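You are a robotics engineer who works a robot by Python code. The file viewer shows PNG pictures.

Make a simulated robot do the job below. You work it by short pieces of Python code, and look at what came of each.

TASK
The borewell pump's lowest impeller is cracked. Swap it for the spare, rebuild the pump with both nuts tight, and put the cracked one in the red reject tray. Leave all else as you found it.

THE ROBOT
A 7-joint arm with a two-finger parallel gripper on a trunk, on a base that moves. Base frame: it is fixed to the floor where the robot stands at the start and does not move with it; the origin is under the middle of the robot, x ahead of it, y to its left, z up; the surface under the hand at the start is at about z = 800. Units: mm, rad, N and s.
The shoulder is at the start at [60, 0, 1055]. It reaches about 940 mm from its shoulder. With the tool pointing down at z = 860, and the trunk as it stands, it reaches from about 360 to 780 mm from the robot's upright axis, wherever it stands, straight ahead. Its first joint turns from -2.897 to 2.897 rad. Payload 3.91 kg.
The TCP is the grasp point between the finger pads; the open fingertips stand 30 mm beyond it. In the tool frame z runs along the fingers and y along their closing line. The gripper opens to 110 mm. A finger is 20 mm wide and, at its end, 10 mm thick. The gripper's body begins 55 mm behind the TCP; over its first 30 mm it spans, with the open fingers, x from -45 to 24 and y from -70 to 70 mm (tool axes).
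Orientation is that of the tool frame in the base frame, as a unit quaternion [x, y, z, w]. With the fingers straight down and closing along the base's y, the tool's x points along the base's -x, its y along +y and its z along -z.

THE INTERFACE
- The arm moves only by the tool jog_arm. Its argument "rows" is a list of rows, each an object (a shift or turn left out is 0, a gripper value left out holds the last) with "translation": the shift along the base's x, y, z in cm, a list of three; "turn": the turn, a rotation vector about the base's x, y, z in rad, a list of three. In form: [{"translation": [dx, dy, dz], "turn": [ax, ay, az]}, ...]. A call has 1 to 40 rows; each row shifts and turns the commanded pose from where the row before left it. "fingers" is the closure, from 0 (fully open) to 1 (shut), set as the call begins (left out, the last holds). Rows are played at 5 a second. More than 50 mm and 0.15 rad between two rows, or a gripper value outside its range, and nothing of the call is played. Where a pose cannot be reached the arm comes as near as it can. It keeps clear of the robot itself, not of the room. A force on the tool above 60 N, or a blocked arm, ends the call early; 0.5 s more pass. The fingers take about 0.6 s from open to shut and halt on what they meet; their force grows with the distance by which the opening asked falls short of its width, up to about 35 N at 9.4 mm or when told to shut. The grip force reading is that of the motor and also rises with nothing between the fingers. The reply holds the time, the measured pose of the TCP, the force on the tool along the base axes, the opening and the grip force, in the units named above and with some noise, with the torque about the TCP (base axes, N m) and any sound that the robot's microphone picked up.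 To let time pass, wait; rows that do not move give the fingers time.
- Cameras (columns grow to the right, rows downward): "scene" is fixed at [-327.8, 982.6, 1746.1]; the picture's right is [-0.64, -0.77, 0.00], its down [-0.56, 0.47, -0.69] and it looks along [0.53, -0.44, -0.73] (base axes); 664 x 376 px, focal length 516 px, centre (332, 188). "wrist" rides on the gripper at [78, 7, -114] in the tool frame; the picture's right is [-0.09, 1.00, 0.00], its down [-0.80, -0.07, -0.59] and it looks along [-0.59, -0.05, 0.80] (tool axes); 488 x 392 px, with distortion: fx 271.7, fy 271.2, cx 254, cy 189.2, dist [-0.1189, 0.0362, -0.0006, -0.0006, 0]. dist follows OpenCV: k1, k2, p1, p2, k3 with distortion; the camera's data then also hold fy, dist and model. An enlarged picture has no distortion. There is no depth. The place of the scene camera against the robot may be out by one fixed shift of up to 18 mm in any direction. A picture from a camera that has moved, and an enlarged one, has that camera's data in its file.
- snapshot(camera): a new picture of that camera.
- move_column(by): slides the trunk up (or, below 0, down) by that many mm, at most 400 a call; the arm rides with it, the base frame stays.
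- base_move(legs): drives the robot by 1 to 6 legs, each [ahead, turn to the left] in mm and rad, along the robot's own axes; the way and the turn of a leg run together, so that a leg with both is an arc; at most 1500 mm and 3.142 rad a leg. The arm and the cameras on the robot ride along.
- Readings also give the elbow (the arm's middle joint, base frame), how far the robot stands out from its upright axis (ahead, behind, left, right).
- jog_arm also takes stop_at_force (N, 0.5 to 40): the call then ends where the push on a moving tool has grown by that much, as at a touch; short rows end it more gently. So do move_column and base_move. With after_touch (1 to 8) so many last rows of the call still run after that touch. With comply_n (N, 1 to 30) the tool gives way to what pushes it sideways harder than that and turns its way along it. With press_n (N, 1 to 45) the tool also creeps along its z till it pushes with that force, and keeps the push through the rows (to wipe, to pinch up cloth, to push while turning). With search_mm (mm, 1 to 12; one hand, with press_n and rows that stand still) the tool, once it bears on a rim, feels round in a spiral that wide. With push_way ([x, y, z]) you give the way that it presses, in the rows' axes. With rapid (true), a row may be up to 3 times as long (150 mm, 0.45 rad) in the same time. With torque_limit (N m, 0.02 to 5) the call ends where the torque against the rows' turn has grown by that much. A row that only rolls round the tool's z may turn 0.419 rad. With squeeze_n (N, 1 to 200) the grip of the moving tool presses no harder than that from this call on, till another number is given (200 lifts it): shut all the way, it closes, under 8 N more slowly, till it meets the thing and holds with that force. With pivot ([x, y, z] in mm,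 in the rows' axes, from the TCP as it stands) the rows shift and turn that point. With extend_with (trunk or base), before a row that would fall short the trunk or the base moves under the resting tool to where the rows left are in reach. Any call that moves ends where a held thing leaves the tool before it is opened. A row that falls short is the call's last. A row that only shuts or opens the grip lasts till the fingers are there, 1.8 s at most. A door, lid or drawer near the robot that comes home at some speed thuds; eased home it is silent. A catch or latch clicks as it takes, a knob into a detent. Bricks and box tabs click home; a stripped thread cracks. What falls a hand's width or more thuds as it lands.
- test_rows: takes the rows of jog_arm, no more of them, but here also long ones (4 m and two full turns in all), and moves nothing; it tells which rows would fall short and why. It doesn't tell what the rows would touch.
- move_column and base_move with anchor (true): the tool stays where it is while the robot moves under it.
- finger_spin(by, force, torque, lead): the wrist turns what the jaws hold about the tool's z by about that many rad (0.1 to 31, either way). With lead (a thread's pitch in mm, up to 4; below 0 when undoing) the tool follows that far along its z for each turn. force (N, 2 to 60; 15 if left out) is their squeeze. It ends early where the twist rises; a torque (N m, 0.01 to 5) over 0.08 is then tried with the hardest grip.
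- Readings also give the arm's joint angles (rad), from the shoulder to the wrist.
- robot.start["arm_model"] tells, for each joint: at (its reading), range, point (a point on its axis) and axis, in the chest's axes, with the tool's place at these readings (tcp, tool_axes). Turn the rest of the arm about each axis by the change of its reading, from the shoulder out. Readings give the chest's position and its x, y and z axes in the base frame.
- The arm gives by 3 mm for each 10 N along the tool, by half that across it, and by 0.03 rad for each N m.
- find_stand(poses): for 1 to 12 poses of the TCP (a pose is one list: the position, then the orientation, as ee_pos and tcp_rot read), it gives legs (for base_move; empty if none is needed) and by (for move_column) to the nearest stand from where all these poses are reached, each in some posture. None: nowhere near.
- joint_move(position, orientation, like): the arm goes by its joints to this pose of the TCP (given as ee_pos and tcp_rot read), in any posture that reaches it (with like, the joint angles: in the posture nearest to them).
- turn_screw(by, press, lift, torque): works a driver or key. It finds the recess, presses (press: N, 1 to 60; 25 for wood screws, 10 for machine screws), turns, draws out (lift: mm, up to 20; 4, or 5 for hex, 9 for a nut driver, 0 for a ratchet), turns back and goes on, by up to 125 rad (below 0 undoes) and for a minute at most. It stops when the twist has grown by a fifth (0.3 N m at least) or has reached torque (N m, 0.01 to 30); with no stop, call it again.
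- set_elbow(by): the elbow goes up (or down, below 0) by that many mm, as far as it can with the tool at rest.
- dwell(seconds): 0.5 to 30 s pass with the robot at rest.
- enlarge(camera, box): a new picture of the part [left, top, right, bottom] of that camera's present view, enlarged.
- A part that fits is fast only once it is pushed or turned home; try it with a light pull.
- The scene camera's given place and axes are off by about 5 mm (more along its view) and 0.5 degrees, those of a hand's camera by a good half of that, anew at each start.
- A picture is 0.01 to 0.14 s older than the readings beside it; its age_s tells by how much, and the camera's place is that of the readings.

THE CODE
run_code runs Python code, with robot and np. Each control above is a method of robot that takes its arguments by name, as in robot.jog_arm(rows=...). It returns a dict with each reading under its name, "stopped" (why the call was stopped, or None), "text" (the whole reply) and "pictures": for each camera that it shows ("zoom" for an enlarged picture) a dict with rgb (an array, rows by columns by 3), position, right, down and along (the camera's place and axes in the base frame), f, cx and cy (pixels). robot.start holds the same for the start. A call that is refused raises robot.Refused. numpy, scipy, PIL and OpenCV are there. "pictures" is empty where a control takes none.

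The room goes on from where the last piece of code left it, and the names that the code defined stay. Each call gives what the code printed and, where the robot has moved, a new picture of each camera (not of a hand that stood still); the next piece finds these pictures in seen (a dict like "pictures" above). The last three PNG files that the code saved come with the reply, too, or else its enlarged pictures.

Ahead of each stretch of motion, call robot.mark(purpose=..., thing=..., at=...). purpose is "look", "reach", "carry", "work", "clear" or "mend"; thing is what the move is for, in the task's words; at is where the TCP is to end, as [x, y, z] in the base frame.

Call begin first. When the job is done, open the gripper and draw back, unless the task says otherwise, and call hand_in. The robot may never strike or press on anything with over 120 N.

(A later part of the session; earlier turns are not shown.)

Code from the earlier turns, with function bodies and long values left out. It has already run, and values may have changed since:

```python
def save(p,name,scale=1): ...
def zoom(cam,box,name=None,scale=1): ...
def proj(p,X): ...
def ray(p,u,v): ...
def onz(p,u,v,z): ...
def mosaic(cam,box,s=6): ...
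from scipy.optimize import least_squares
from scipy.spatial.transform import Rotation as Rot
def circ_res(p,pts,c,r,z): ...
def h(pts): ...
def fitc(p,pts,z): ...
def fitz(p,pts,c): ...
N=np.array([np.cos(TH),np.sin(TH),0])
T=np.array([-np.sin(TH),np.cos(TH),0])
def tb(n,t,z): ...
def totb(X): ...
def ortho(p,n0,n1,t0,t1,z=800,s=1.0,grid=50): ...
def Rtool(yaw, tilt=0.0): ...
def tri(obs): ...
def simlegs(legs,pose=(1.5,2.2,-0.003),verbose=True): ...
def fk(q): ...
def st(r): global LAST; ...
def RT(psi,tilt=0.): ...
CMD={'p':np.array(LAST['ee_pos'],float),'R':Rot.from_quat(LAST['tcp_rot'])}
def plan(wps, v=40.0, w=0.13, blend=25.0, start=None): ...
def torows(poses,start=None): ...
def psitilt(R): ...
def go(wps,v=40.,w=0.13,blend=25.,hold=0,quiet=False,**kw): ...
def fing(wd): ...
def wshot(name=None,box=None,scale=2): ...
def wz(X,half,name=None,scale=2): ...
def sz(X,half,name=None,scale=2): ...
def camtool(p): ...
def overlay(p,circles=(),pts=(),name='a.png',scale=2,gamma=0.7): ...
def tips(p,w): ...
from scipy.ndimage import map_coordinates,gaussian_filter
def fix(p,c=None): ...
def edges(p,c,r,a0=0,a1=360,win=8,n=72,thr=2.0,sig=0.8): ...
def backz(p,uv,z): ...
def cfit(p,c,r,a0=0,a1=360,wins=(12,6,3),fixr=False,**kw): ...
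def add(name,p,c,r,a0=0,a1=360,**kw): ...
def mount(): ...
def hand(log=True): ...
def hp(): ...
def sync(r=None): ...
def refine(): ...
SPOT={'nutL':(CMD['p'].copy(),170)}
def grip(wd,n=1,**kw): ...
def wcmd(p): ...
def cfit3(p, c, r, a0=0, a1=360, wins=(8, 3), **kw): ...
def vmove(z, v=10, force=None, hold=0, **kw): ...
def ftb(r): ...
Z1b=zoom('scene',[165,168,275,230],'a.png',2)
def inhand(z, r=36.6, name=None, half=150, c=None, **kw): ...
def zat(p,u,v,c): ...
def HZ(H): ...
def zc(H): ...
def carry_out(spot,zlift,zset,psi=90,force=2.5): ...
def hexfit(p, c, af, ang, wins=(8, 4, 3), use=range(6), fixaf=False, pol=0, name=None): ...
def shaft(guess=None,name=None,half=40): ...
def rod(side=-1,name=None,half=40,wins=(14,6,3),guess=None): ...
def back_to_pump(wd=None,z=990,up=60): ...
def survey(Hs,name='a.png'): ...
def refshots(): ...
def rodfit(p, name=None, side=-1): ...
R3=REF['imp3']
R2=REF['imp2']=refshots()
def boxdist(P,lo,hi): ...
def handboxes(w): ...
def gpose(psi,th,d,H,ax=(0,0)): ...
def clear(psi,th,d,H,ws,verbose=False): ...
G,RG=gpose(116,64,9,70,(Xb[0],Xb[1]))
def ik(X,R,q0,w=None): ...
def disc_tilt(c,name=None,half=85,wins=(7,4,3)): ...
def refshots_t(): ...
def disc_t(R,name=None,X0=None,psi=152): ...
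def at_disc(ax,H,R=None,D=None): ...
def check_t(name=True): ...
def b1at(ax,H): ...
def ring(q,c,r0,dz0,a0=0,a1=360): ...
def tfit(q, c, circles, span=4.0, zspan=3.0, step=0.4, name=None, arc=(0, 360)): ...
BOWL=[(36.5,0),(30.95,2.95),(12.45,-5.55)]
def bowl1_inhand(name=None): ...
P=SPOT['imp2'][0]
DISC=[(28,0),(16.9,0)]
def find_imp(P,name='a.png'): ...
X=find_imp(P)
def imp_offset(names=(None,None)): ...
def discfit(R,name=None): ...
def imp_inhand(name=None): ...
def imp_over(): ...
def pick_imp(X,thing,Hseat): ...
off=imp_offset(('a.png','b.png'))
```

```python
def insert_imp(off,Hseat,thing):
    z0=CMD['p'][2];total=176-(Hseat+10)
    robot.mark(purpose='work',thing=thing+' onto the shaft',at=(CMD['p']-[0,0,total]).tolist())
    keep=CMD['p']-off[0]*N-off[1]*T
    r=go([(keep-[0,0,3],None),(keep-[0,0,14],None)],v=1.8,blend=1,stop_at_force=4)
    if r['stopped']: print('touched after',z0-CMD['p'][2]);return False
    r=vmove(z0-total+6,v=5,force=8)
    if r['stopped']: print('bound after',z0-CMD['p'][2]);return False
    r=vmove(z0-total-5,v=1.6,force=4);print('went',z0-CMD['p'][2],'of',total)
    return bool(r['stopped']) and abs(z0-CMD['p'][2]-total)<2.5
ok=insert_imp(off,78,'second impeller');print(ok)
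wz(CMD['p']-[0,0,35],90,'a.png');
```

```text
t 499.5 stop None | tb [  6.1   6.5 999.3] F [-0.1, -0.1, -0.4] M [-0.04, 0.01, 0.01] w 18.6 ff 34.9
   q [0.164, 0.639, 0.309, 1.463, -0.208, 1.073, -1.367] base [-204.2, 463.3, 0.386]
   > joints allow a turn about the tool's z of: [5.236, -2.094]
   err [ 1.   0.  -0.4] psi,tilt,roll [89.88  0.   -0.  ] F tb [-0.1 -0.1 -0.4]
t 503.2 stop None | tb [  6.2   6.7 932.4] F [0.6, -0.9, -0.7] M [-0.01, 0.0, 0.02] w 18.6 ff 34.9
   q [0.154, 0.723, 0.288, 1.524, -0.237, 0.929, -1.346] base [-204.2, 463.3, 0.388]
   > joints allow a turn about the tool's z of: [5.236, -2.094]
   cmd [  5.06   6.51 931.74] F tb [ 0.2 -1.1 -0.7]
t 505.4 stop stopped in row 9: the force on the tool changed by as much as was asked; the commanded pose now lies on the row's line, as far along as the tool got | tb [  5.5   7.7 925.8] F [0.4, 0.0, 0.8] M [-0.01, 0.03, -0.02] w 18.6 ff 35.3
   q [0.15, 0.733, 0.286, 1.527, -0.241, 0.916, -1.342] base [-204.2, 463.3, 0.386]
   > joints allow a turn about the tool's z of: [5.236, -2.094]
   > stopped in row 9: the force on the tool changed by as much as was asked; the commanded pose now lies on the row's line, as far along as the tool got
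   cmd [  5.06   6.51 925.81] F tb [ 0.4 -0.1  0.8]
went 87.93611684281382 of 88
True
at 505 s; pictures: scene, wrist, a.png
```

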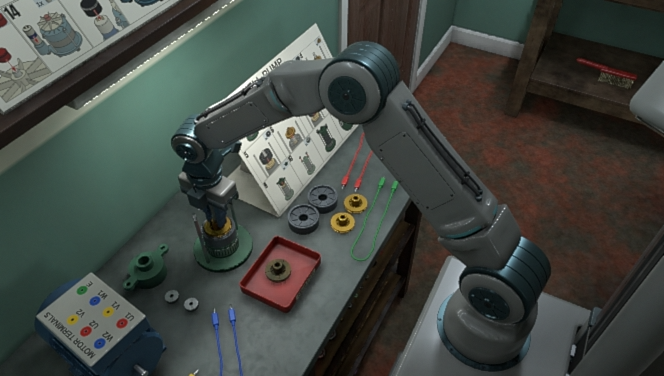

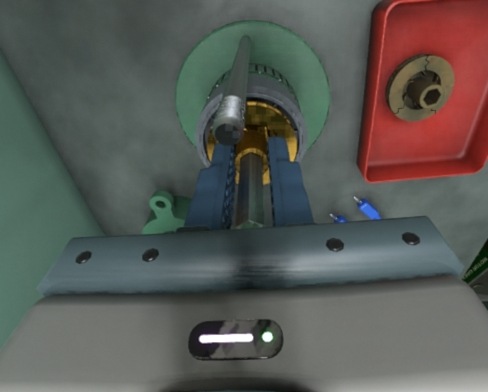

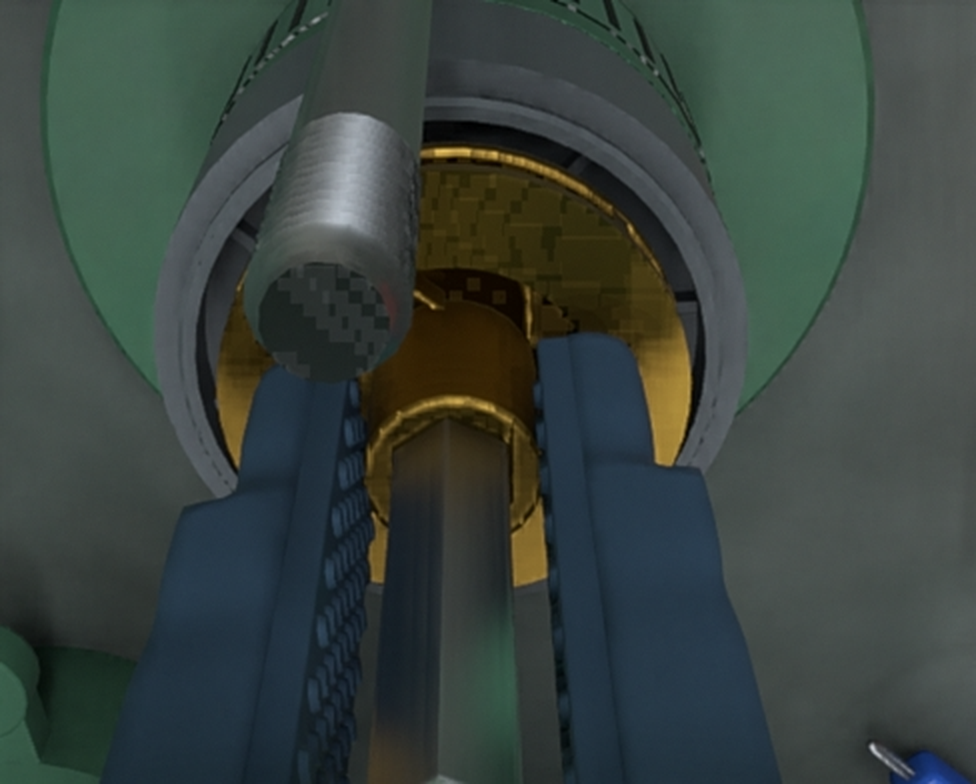

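```python
def leave_pump(P,wd,thing,nxt,hover=30,psi=90,w0=34):
    robot.mark(purpose='clear',thing=thing,at=(CMD['p']*[1,1,0]+[0,0,1022]).tolist())
    grip(w0)
    robot.mark(purpose='reach',thing=nxt,at=P.tolist())
    p0=CMD['p'].copy();p0[2]=1028
    return go([(p0,RT(90)),(P+[0,0,130],RT(psi)),(P+[0,0,hover],RT(psi))],v=38,blend=14,hold=2,fingers=fing(wd))
def find_bowl(P,name='a.png',dt=0):
    c=P+dt*T;c[2]=zc(26);q=fix(wcmd(wz(c,110)));X,g=tfit(q,c,BOWL,name=name);print('   bowl',totb(X).round(2),g);return X
def bowl_inhand(guess,name=None):
    c=CMD['p']+guess;q=fix(wcmd(wz(c,120)));X,g=tfit(q,c,BOWL,name=name,span=3);d=X-CMD['p'];print('   in hand',np.round([d@N,d@T,d[2]],2),g);return d
leave_pump(SPOT['bowl2'][0],84,'second impeller','middle bowl')
X=find_bowl(SPOT['bowl2'][0],dt=2.5)
sz(tb(0,0,885),32,'b.png');
```

```text
t 506.4 stop None | tb [  6.9   8.1 925.1] F [-0.2, -0.1, -0.3] M [-0.01, 0.0, -0.03] w 33.6 ff 0.1
   q [0.148, 0.733, 0.286, 1.529, -0.241, 0.915, -1.34] base [-204.2, 463.3, 0.386]
   > mean force: [0.86, -0.68, 0.27]
   > joints allow a turn about the tool's z of: [5.236, -2.094]
t 509.6 stop None | tb [-121.1 -143.7  871.7] F [0.2, 0.8, 0.1] M [0.01, -0.01, 0.01] w 83.7 ff 0.0
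   q [0.464, 0.6, 0.232, 1.986, -0.239, 0.581, -1.625] base [-204.2, 463.3, 0.388]
   > mean force: [-0.12, 0.24, -0.55]
   > joints allow a turn about the tool's z of: [5.76, -2.094]
   err [ 0.9  2.3 -0.5] psi,tilt,roll [89.88  0.   -0.  ] F tb [0.5 0.7 0.1]
   bowl [-119.7  -148.98  828.64] (36, 91)
at 510 s; pictures: scene, wrist, a.png, b.png
```

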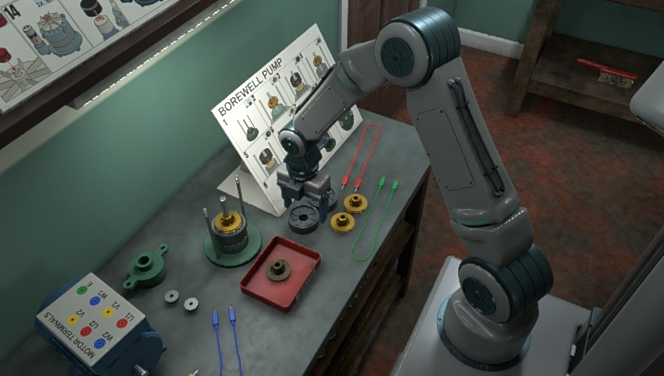

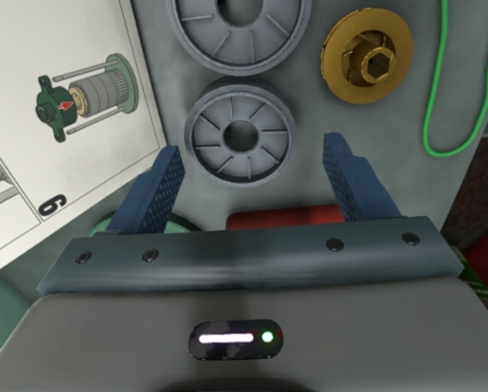

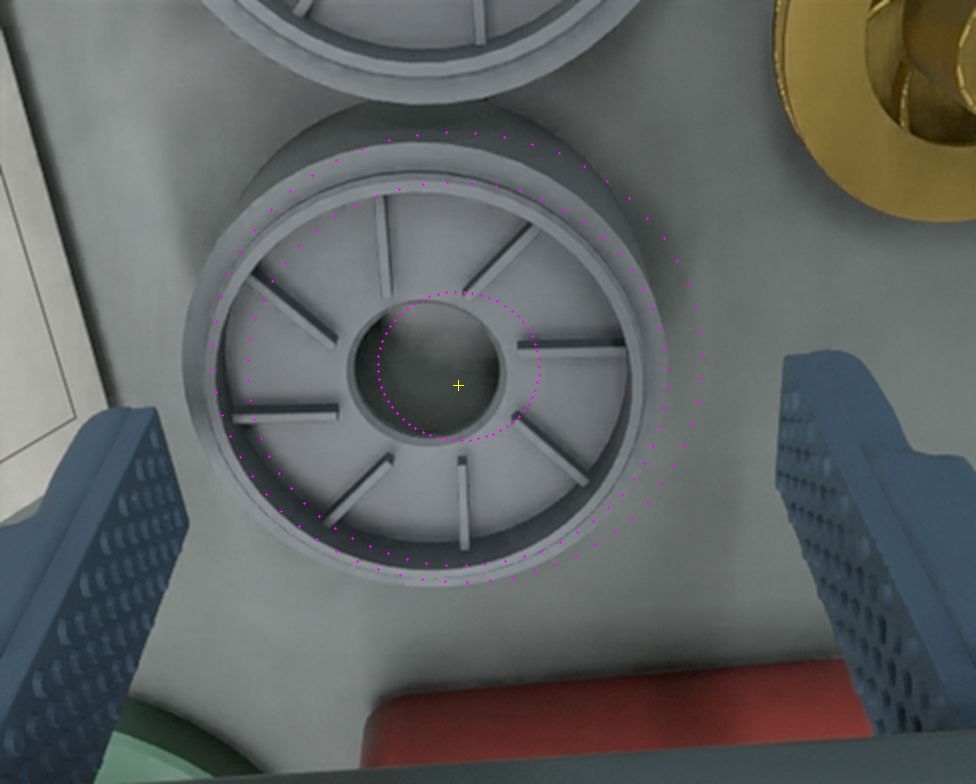

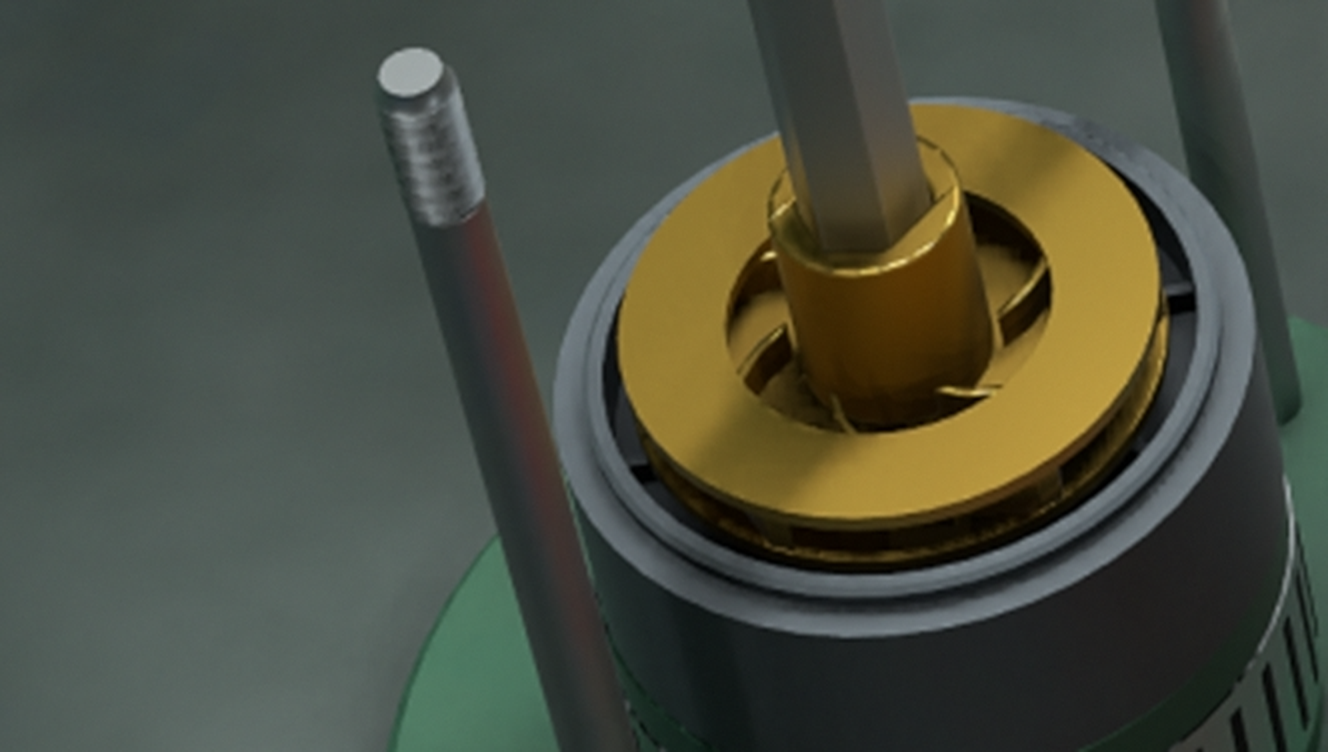

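```python
print(LAST['text'])
Za=zoom('scene',[175,165,285,227],'a.png',2)
Zb=zoom('scene',[175,212,285,274],'b.png',2)
Zfull=zoom('scene',[135,165,330,275])
def scenefit(Z,g):
    return cfit(Z,g,65.3,100,260,wins=(14,6,3))
c,r_,uv,g=scenefit(Zb,tb(-19,-14,811));print(totb(c),r_,g)
c,r_,uv,g=cfit(Zb,tb(-19,-14,885),28,wins=(14,6,3));print(totb(c),r_,g)
```

```text
t: 509.6
ee_pos: [310.7, 537.7, 871.7]
tcp_rot: [0.825, -0.565, 0.0, 0.0]
ft_force: [0.2, 0.8, 0.1]
mean force: [-0.12, 0.24, -0.55]
ft_torque: [0.01, -0.01, 0.01]
gripper_width: 83.7
finger_force: 0.0
joint angles: [0.464, 0.6, 0.232, 1.986, -0.239, 0.581, -1.625]
elbow: [95.5, 475.4, 1349.9]
joints allow a turn about the tool's z of: [5.76, -2.094]
trunk travel left (down, up): [-501.0, 109.0]
robot x, y, heading: [-204.2, 463.3, 0.388]
stands out: [562.0, 254.0, 278.0, 258.0]
chest position: [-204.2, 464.3, 1056.0]
chest axes: [[0.9262, 0.377, 0.0], [-0.377, 0.9262, -0.0001], [-0.0001, 0.0001, 1.0]]
[-16.70103909 -12.16682676 811.        ] 67.57936359543471 (26, 40)
[-16.24819292 -15.88772186 885.        ] 30.65818792491763 (49, 54)
at 510 s; pictures: a.png, b.png
```

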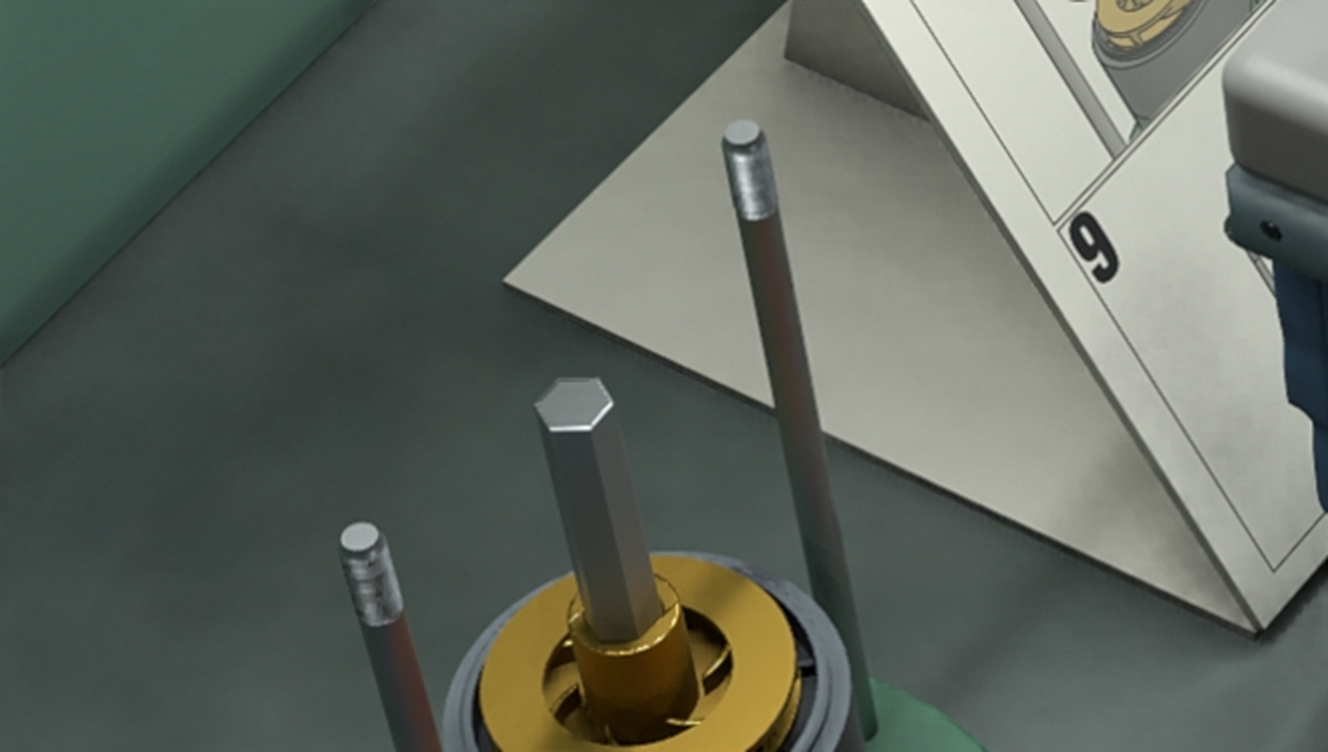

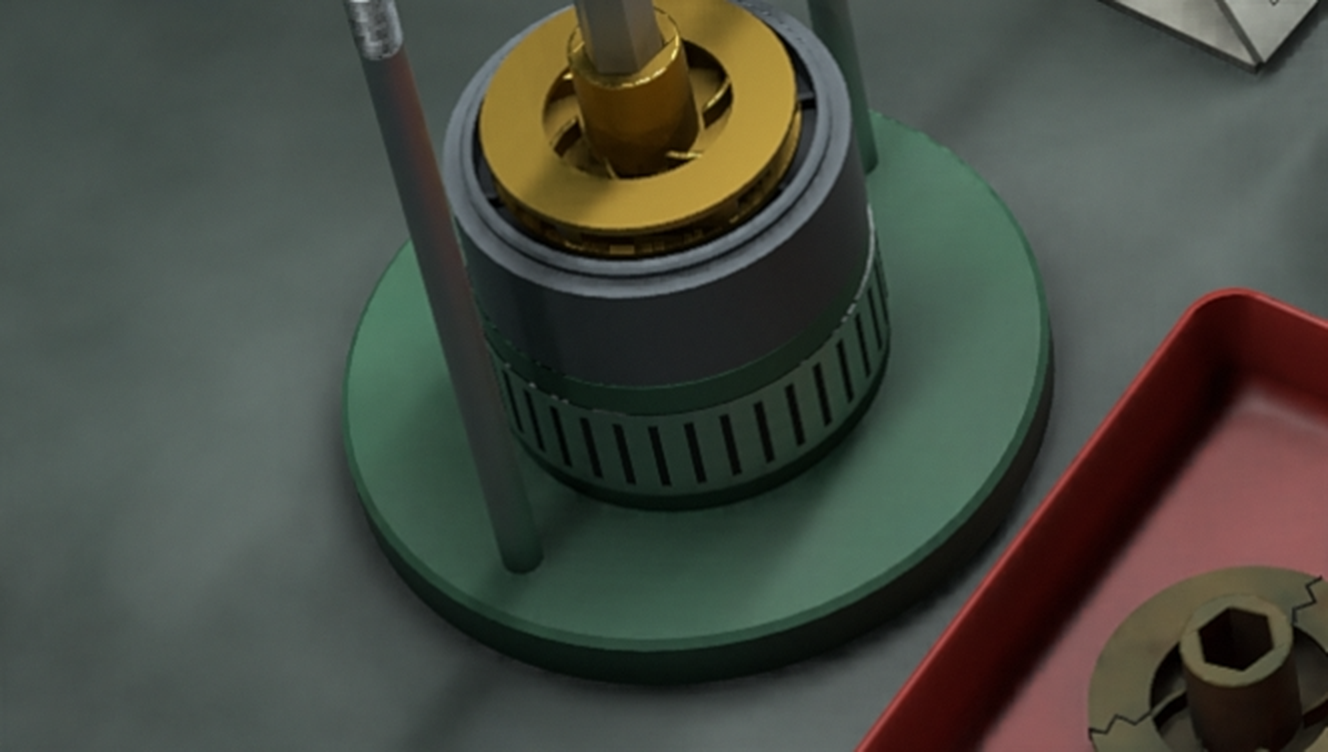

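```python
a=totb(onz(Za,*h([(359,538)])[0],975.9));b=totb(onz(Za,*h([(743,131)])[0],975.9));s_=totb(onz(Za,*h([(574,403)])[0],957))
a0=totb(onz(Z1b,*h([(342,549)])[0],975.9));b0=totb(onz(Z1b,*h([(734,140)])[0],975.9))
print(a,b,s_,a0,b0)
sh=((a+b)-(a0+b0))[:2]/2;rot=np.degrees(np.arctan2(*(a-b)[[1,0]])-np.arctan2(*(a0-b0)[[1,0]]));print('shift',sh,'turn',rot)
def path_clear(poses,start,w,ax,held=None):
    pts=[(start['p'],start['R'])]+poses;out=(1e9,)
    obst={'rodL':(np.array([tb(ax[0],ax[1]+53,zc(x)) for x in np.arange(12,176,4)]+[tb(ax[0],ax[1]+53,zc(175))]),4.2),'rodR':(np.array([tb(ax[0],ax[1]-53,zc(x)) for x in np.arange(12,176,4)]+[tb(ax[0],ax[1]-53,zc(175))]),4.2),'shaft':(np.array([tb(*ax,zc(x)) for x in np.arange(81,154,4)]),7)}
    B=handboxes(w)
    for (p,R),(p2,R2) in zip(pts,pts[1:]):
        for u in np.linspace(0,1,8):
            X=p+(p2-p)*u;Ru=Rot.from_rotvec(u*(R2*R.inv()).as_rotvec())*R
            for bn,(lo,hi) in B.items():
                for on,(P,r) in obst.items():
                    c=boxdist(Ru.inv().apply(P-X),lo,hi).min()-r
                    if c<out[0]: out=(round(c,1),bn,on,totb(X).round())
    return out
stt={'p':tb(5.06,6.51,925.8),'R':RT(90)};P=SPOT['bowl2'][0]
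poses=plan([(tb(5.06,6.51,1028),RT(90)),(P+[0,0,130],RT(90)),(P+[0,0,30],RT(90))],38,0.13,14,start=stt)
print([totb(p).round().tolist() for p,_ in poses]);print(path_clear(poses[2:],{'p':poses[1][0],'R':RT(90)},84,(5.5,7)))
```

```text
[-12.29682434  34.47357416 975.9       ] [-12.07454603 -72.27003291 975.9       ] [-12.08335949 -19.00208259 957.        ] [  0.98673538  53.2959243  975.9       ] [  1.11897851 -52.54350993 975.9       ]
shift [-13.23854213 -19.27443656] turn 0.04772081708923215
[[5.0, 7.0, 940.0], [5.0, 7.0, 969.0], [5.0, 7.0, 1005.0], [-3.0, -3.0, 1025.0], [-25.0, -29.0, 1015.0], [-47.0, -56.0, 1005.0], [-69.0, -82.0, 996.0], [-91.0, -109.0, 986.0], [-113.0, -135.0, 976.0], [-122.0, -146.0, 951.0], [-122.0, -146.0, 915.0], [-122.0, -146.0, 887.0], [-122.0, -146.0, 872.0]]
(np.float64(-4.2), 'tip-1', 'rodR', array([ -44.,  -52., 1007.]))
at 510 s; pictures: none, as the robot has not moved
```

```python
AX=np.array([5.7,7.0])+sh
def rodfit(p,name=None,side=-1,span=3):
    q=fix(p);g=gaussian_filter(q['rgb'].astype(float).mean(2),1);a=np.linspace(0,2*np.pi,48,endpoint=False);E=np.c_[np.cos(a),np.sin(a),0*a]
    rg=np.arange(-span,span+.01,.15);C=np.array([tb(AX[0]+dn,AX[1]+53*side+dt,zc(179)) for dn in rg for dt in rg])
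    f=lambda r:map_coordinates(g,proj(q,C[:,None]+r*E[None]).reshape(-1,2).T[::-1],order=1).reshape(len(C),-1)
    d=f(2.75)-f(3.15);s=np.minimum(np.abs(d),15).mean(1)+0.5*np.abs(np.clip(d,-15,15).mean(1))
    c,r2,uv,gg=cfit(q,C[s.argmax()],2.95,wins=(3,2))
    if name: overlay(q,[(c,r2)],[c],name)
    return totb(c),r2,gg
def rodR(name=None): return rodfit(wcmd(wz(tb(AX[0],AX[1]-53,zc(179)),40)),name,span=4)
def safe_go(wps,w,v=36,wr=0.13,blend=14,margin=2.5,**kw):
    poses=plan(wps,v,wr,blend);c=path_clear(poses,CMD,w,AX);print('   clearance',c)
    assert c[0]>margin,c
    return go(wps,v=v,w=wr,blend=blend,**kw)
c=tb(-115,-147,zc(26));q=fix(wcmd(wz(c,110)));X,g=tfit(q,c,BOWL,name='a.png',span=5);print(totb(X),g)
c=tb(-197,-188,zc(10));q=fix(wcmd(wz(c,75)));Xi,g=tfit(q,c,DISC,name='b.png',span=6);print(totb(Xi),g)
```

```text
[-114.51602538 -148.03664597  827.90559605] (202, 203)
[-197.20569672 -189.25292785  811.51603045] (123, 127)
at 510 s; pictures: a.png, b.png
```

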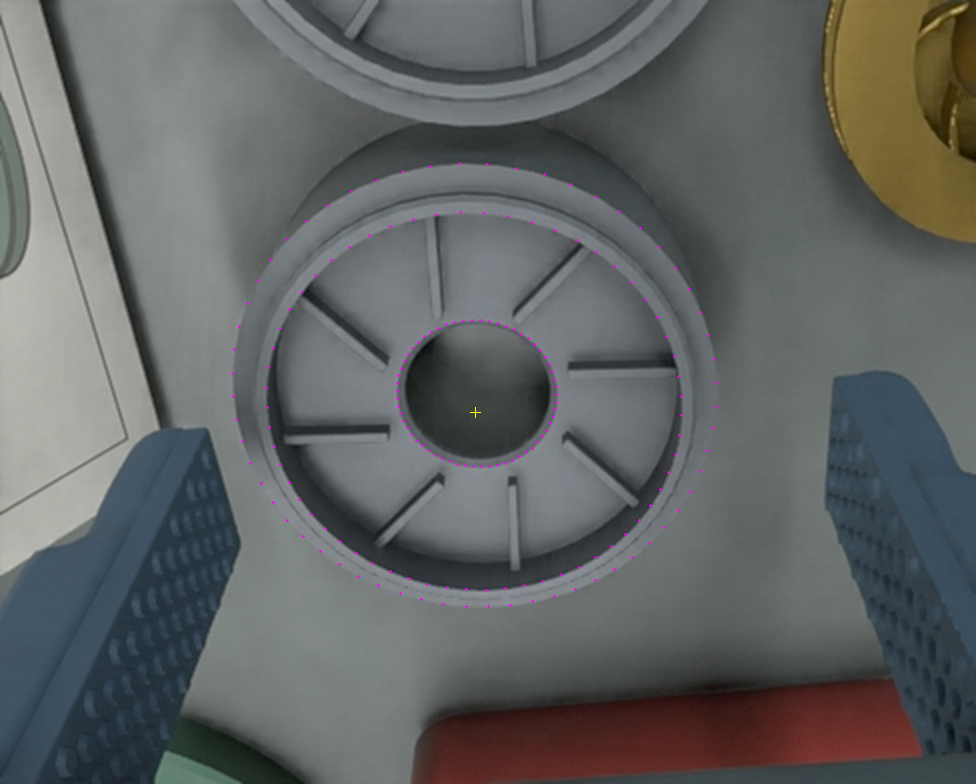

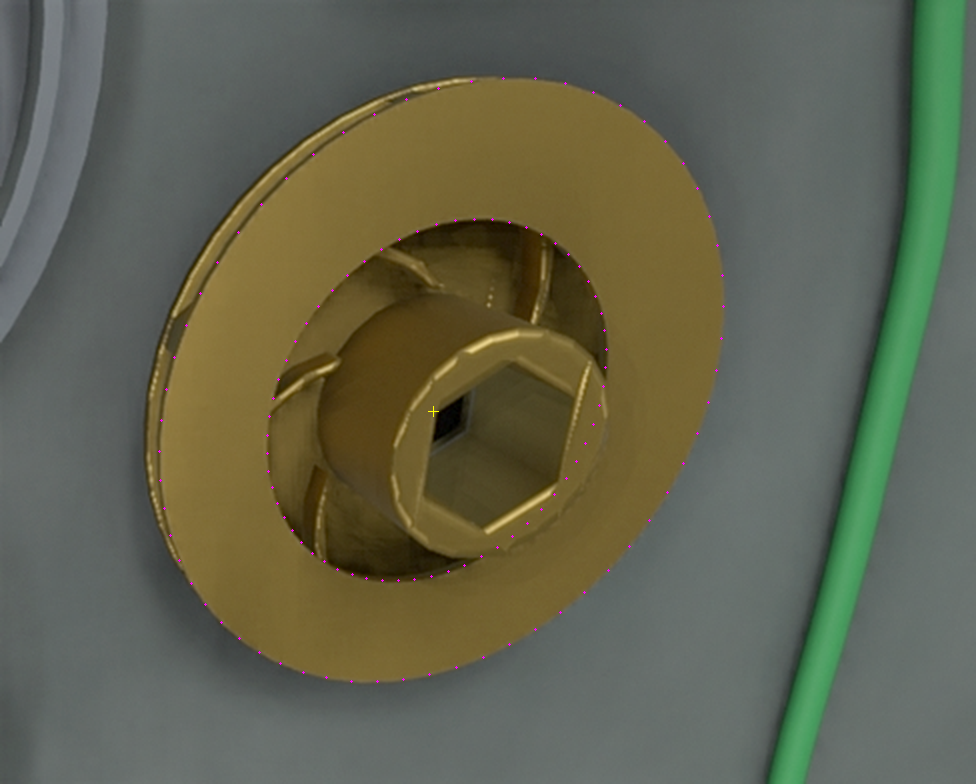

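```python
q=fix(wcmd(wz(tb(-115,-147,zc(26)),110)));print('card corner',totb(onz(q,*h([(160,432)])[0],zc(0))))
r=go([(X-2*T-0.2*N+[0,0,25],RT(90)),(X-2*T-0.2*N+[0,0,13.5],RT(90))],v=8,blend=5,fingers=fing(81))
robot.mark(purpose='carry',thing='middle bowl',at=tb(*AX,HZ(86)).tolist())
r=grip(0,4)
r=vmove(CMD['p'][2]+28,v=4)
assert not r['stopped']
dB=bowl_inhand(2*T+[0,0,-13.5])
def over(d,H,ax=None):
    ax=AX if ax is None else ax
    return tb(ax[0],ax[1],zc(H))-d
r=safe_go([(CMD['p']+[0,0,120],RT(90)),(over(dB,222,AX+[-70,-15]),RT(90)),(over(dB,220),RT(90)),(over(dB,188),RT(90))],72,v=30,blend=16,hold=2)
assert not r['stopped']
dB=bowl_inhand(dB,'a.png');rd=rodR('b.png');print(rd,totb(CMD['p']+dB))
```

```text
card corner [ -55.01096043 -136.2652882   801.4       ]
t 511.1 stop None | tb [-113.5 -149.5  840.2] F [0.2, 0.7, -0.1] M [-0.03, -0.01, 0.01] w 80.6 ff 0.0
   q [0.452, 0.679, 0.211, 1.953, -0.262, 0.534, -1.614] base [-204.2, 463.3, 0.386]
   > joints allow a turn about the tool's z of: [5.76, -2.094]
   err [ 1.2  0.6 -1.2] psi,tilt,roll [89.88  0.   -0.  ] F tb [ 0.4  0.6 -0.1]
t 512.2 stop None | tb [-113.6 -149.2  840. ] F [0.0, -0.1, 0.5] M [-0.01, 0.0, 0.02] w 71.8 ff 34.8
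   q [0.45, 0.681, 0.211, 1.953, -0.262, 0.534, -1.614] base [-204.2, 463.3, 0.386]
   > mean force: [0.19, 0.19, 0.05]
   > joints allow a turn about the tool's z of: [5.76, -2.094]
t 514.5 stop None | tb [-114.4 -150.   868.6] F [-0.2, -0.4, -0.3] M [0.01, 0.02, 0.0] w 71.8 ff 35.1
   q [0.469, 0.623, 0.234, 1.951, -0.244, 0.595, -1.628] base [-204.2, 463.3, 0.386]
   > joints allow a turn about the tool's z of: [5.76, -2.094]
   cmd [-114.72 -150.04  869.41] F tb [-0.3 -0.3 -0.3]
   in hand [  0.33   4.   -13.19] (200, 210)
   clearance (np.float64(32.6), 'tip-1', 'shaft', array([  -8.,  -16., 1003.]))
t 517.7 stop None | tb [  -6.5  -16.4 1002.7] F [0.3, -0.7, -0.8] M [0.07, -0.03, -0.01] w 71.8 ff 35.1
   q [0.229, 0.604, 0.339, 1.522, -0.22, 1.052, -1.393] base [-204.2, 463.3, 0.386]
   > mean force: [0.13, 0.4, -0.88]
   > joints allow a turn about the tool's z of: [5.236, -2.094]
   err [ 1.4 -0.1  0.1] psi,tilt,roll [89.88  0.   -0.  ] F tb [ 0.  -0.8 -0.8]
   in hand [  0.31   3.96 -13.14] (189, 202)
(array([ -6.97047579, -66.44571529, 980.4       ]), np.float64(2.9706960645036427), (70, 70)) [ -7.55966867 -12.32029308 989.45418578]
at 518 s; pictures: scene, wrist, a.png, b.png
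```

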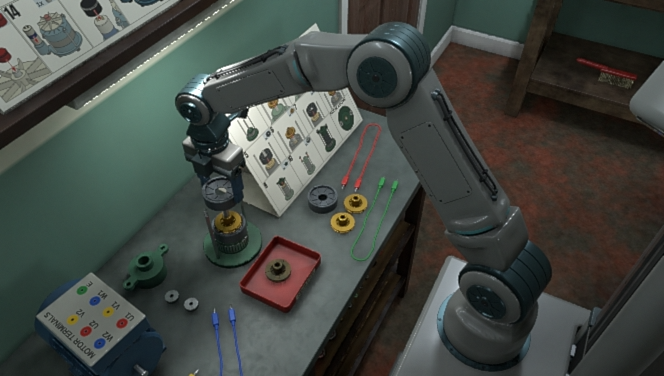

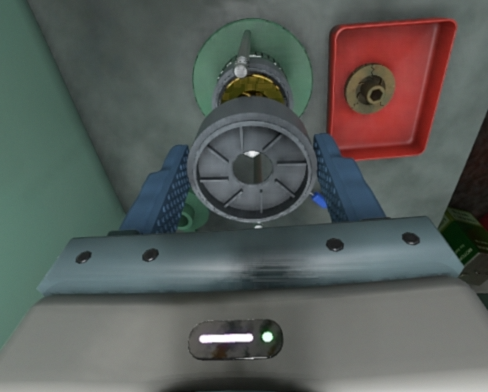

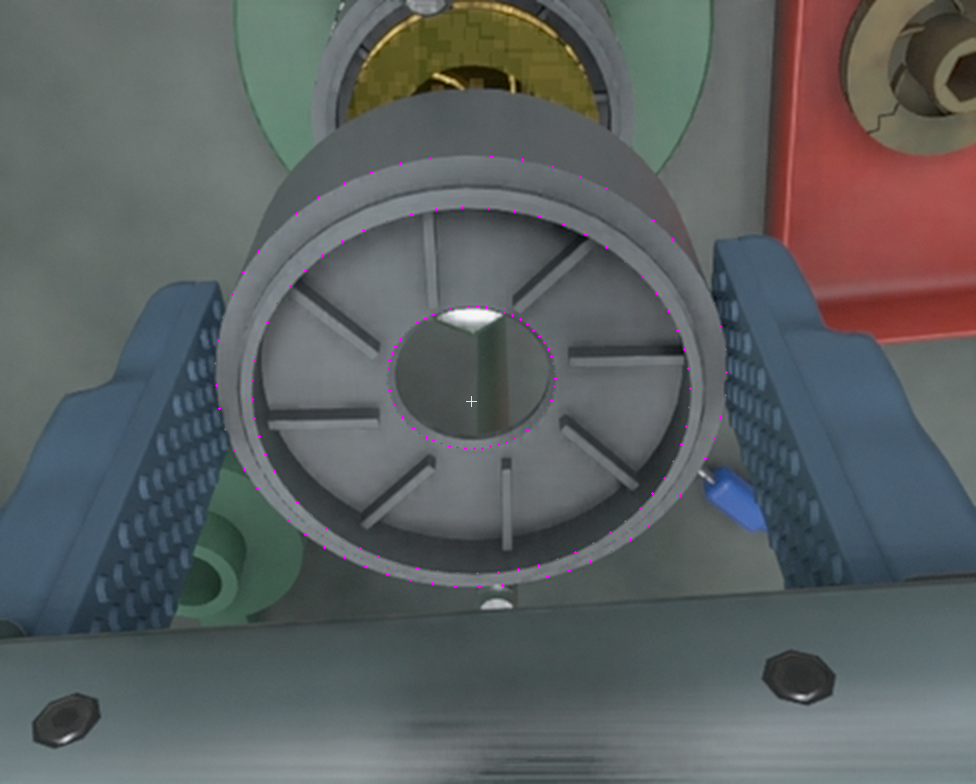

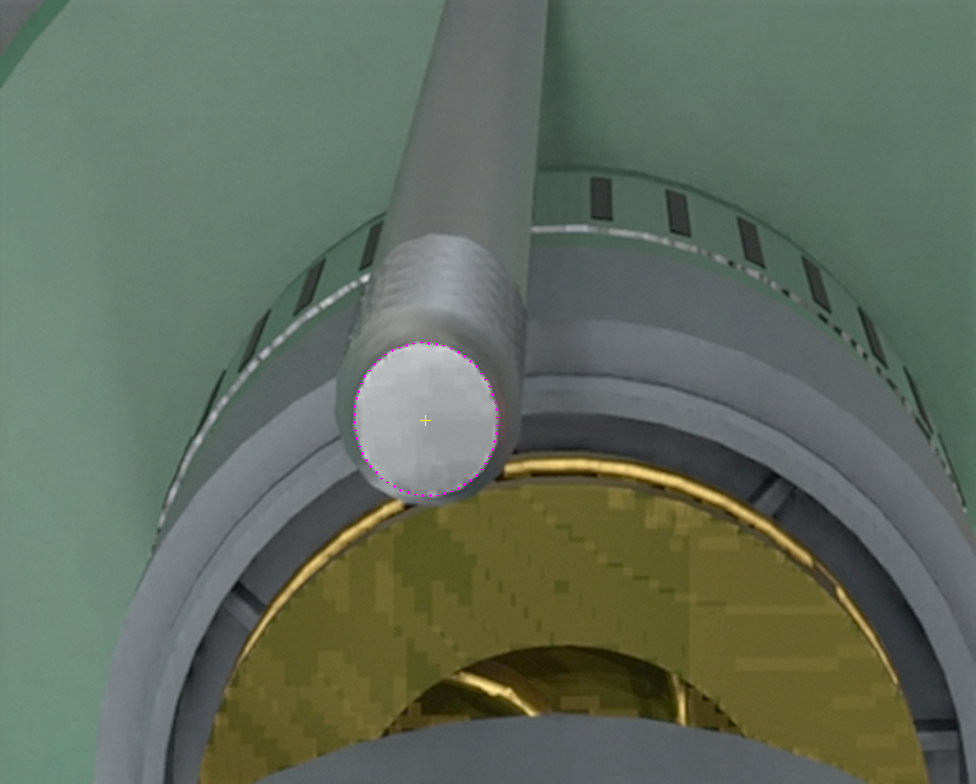

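```python
AX=rd[0][:2]+[-0.18,52.67]
def bowl_down(dB,Hs,thing):
    robot.mark(purpose='work',thing=thing+' onto the pump',at=over(dB,Hs).tolist())
    r=safe_go([(over(dB,178),RT(90)),(over(dB,Hs+28),RT(90))],72,v=12,blend=4)
    r=vmove(over(dB,Hs+5.5)[2],v=4,force=4,hold=1)
    d=bowl_inhand(dB);Xb=CMD['p']+d
    c=Xb.copy();c[2]=Xb[2]-5.5;q=fix(wcmd(wz(c,42)))
    ch,rh,uv,g=cfit(q,c,9.5,150,390,wins=(14,5,3));overlay(q,[(ch,rh),(c,12.45)],[ch,c],'a.png')
    off=(totb(c)-totb(ch))[:2];print('   hub r',round(rh,2),g,'bowl minus hub',off.round(2));return off
off=bowl_down(dB,104,'middle bowl')
sz(tb(-13,-19,895),32,'b.png');
```

```text
clearance (np.float64(23.6), 'box', 'rodL', array([ -7., -18., 947.]))
t 519.4 stop None | tb [ -5.2 -16.6 944.3] F [-0.6, 0.6, -1.1] M [-0.02, 0.01, 0.03] w 71.8 ff 35.4
   q [0.22, 0.679, 0.318, 1.571, -0.248, 0.932, -1.375] base [-204.2, 463.3, 0.386]
   > joints allow a turn about the tool's z of: [5.236, -2.094]
   err [ 2.3  1.1 -2.2] psi,tilt,roll [89.88  0.   -0.  ] F tb [-0.3  0.8 -1.1]
t 521.5 stop None | tb [ -6.2 -17.3 922.3] F [-0.6, 0.3, -0.3] M [0.02, -0.01, -0.03] w 71.8 ff 35.3
   q [0.213, 0.71, 0.309, 1.585, -0.258, 0.888, -1.365] base [-204.2, 463.3, 0.386]
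   > joints allow a turn about the tool's z of: [5.236, -2.094]
   cmd [ -7.46 -17.73 924.04] F tb [-0.4  0.5 -0.3]
   in hand [  0.33   3.99 -13.16] (163, 173)
   hub r 10.06 (57, 57) bowl minus hub [ 0.77 -1.41]
at 522 s; pictures: scene, wrist, a.png, b.png
```

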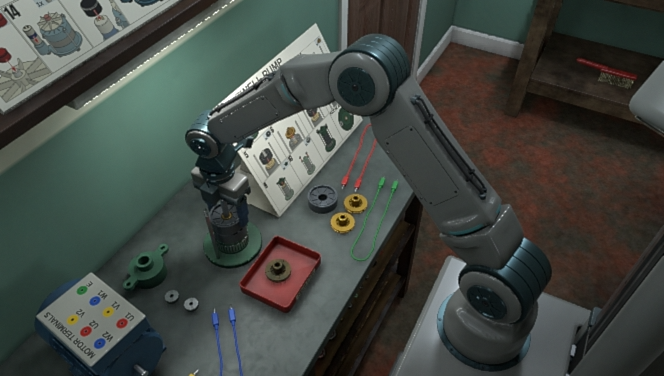

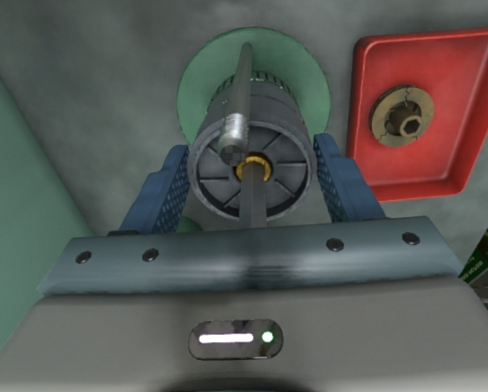

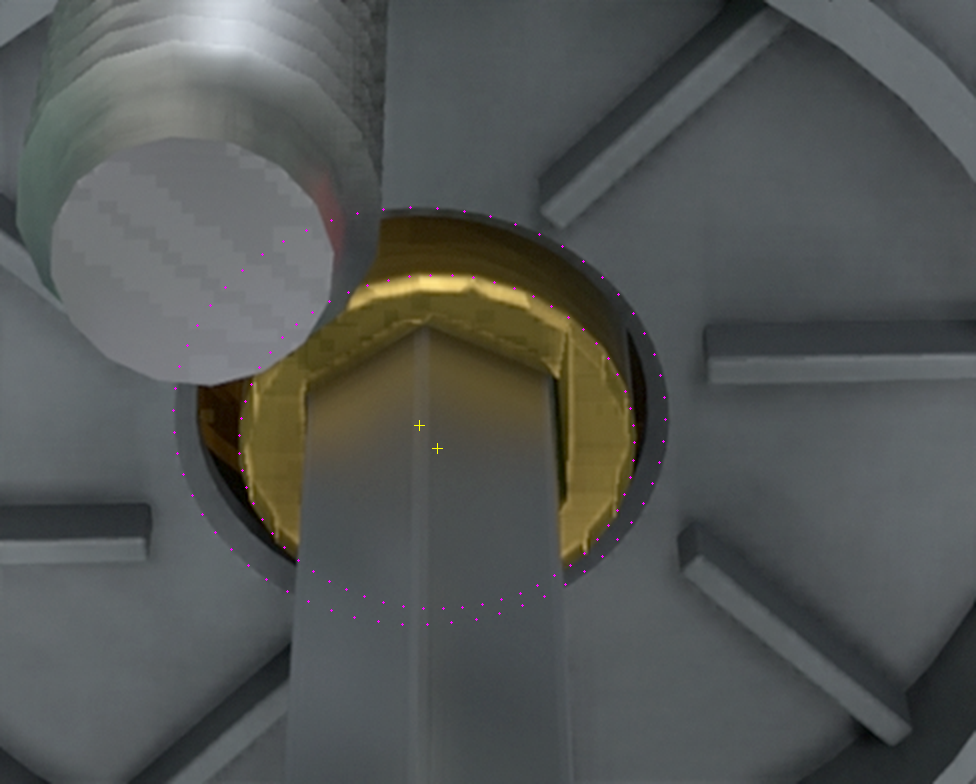

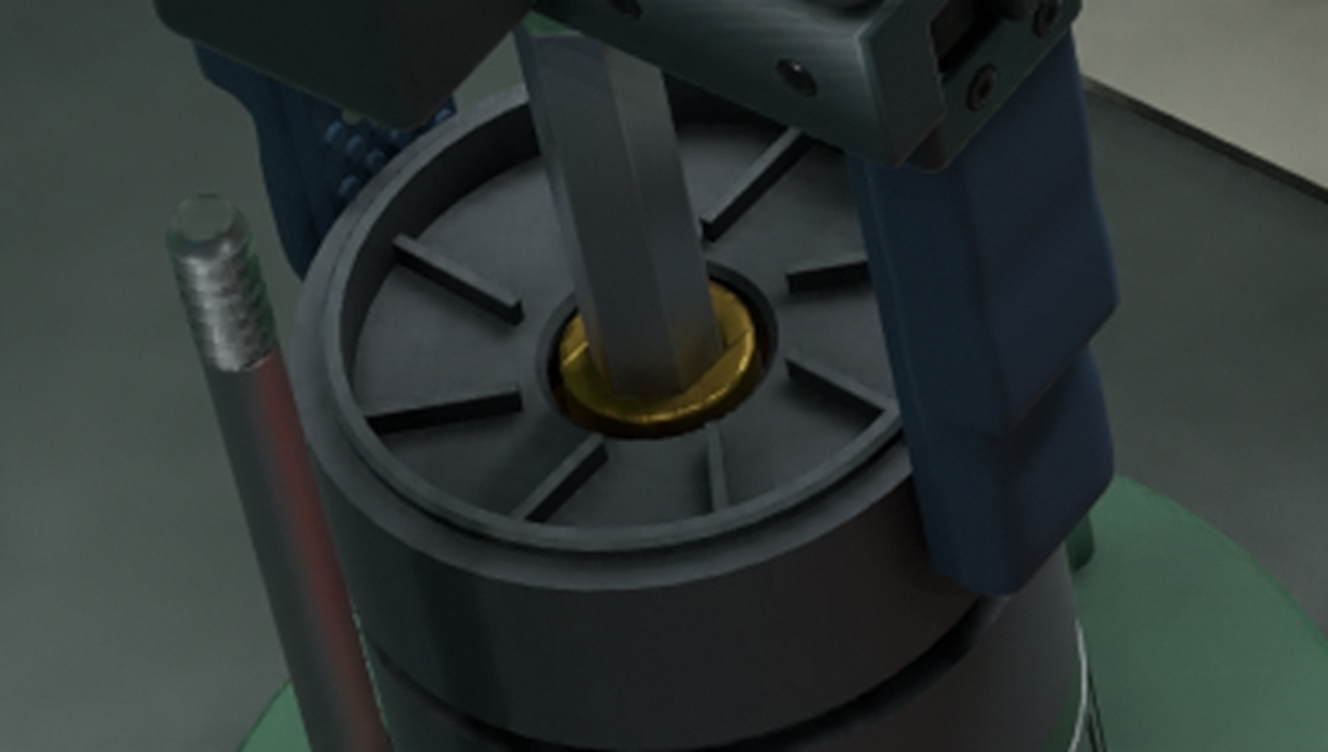

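```python
def bowl_seat(trim,Hs):
    z0=CMD['p'][2];keep=CMD['p']-trim[0]*N-trim[1]*T
    r=go([(keep-[0,0,0.7],None),(keep-[0,0,10],None)],v=1.3,blend=0.4,stop_at_force=5)
    d=bowl_inhand(dB);Xb=CMD['p']+d;print('went',z0-CMD['p'][2],'shoulder H',Xb[2]-801.4)
bowl_seat((0.7,-0.8),104)
wz(CMD['p']+dB,110,'a.png');sz(tb(-13,-19,885),32,'b.png');
```

```text
t 523.6 stop stopped in row 8: the force on the tool changed by as much as was asked; the commanded pose now lies on the row's line, as far along as the tool got | tb [ -7.6 -15.7 918.5] F [-0.3, 1.0, -0.3] M [0.04, 0.0, -0.02] w 71.8 ff 35.5
   q [0.209, 0.716, 0.307, 1.59, -0.262, 0.878, -1.361] base [-204.2, 463.3, 0.386]
   > joints allow a turn about the tool's z of: [5.236, -2.094]
   > stopped in row 8: the force on the tool changed by as much as was asked; the commanded pose now lies on the row's line, as far along as the tool got
   err [-0.3 -0.1  0.5] psi,tilt,roll [89.88  0.   -0.  ] F tb [ 0.1  1.  -0.3]
   in hand [  0.34   4.01 -13.22] (150, 165)
went 6.078714372709442 shoulder H 103.34074988452869
at 524 s; pictures: scene, wrist, a.png, b.png
```

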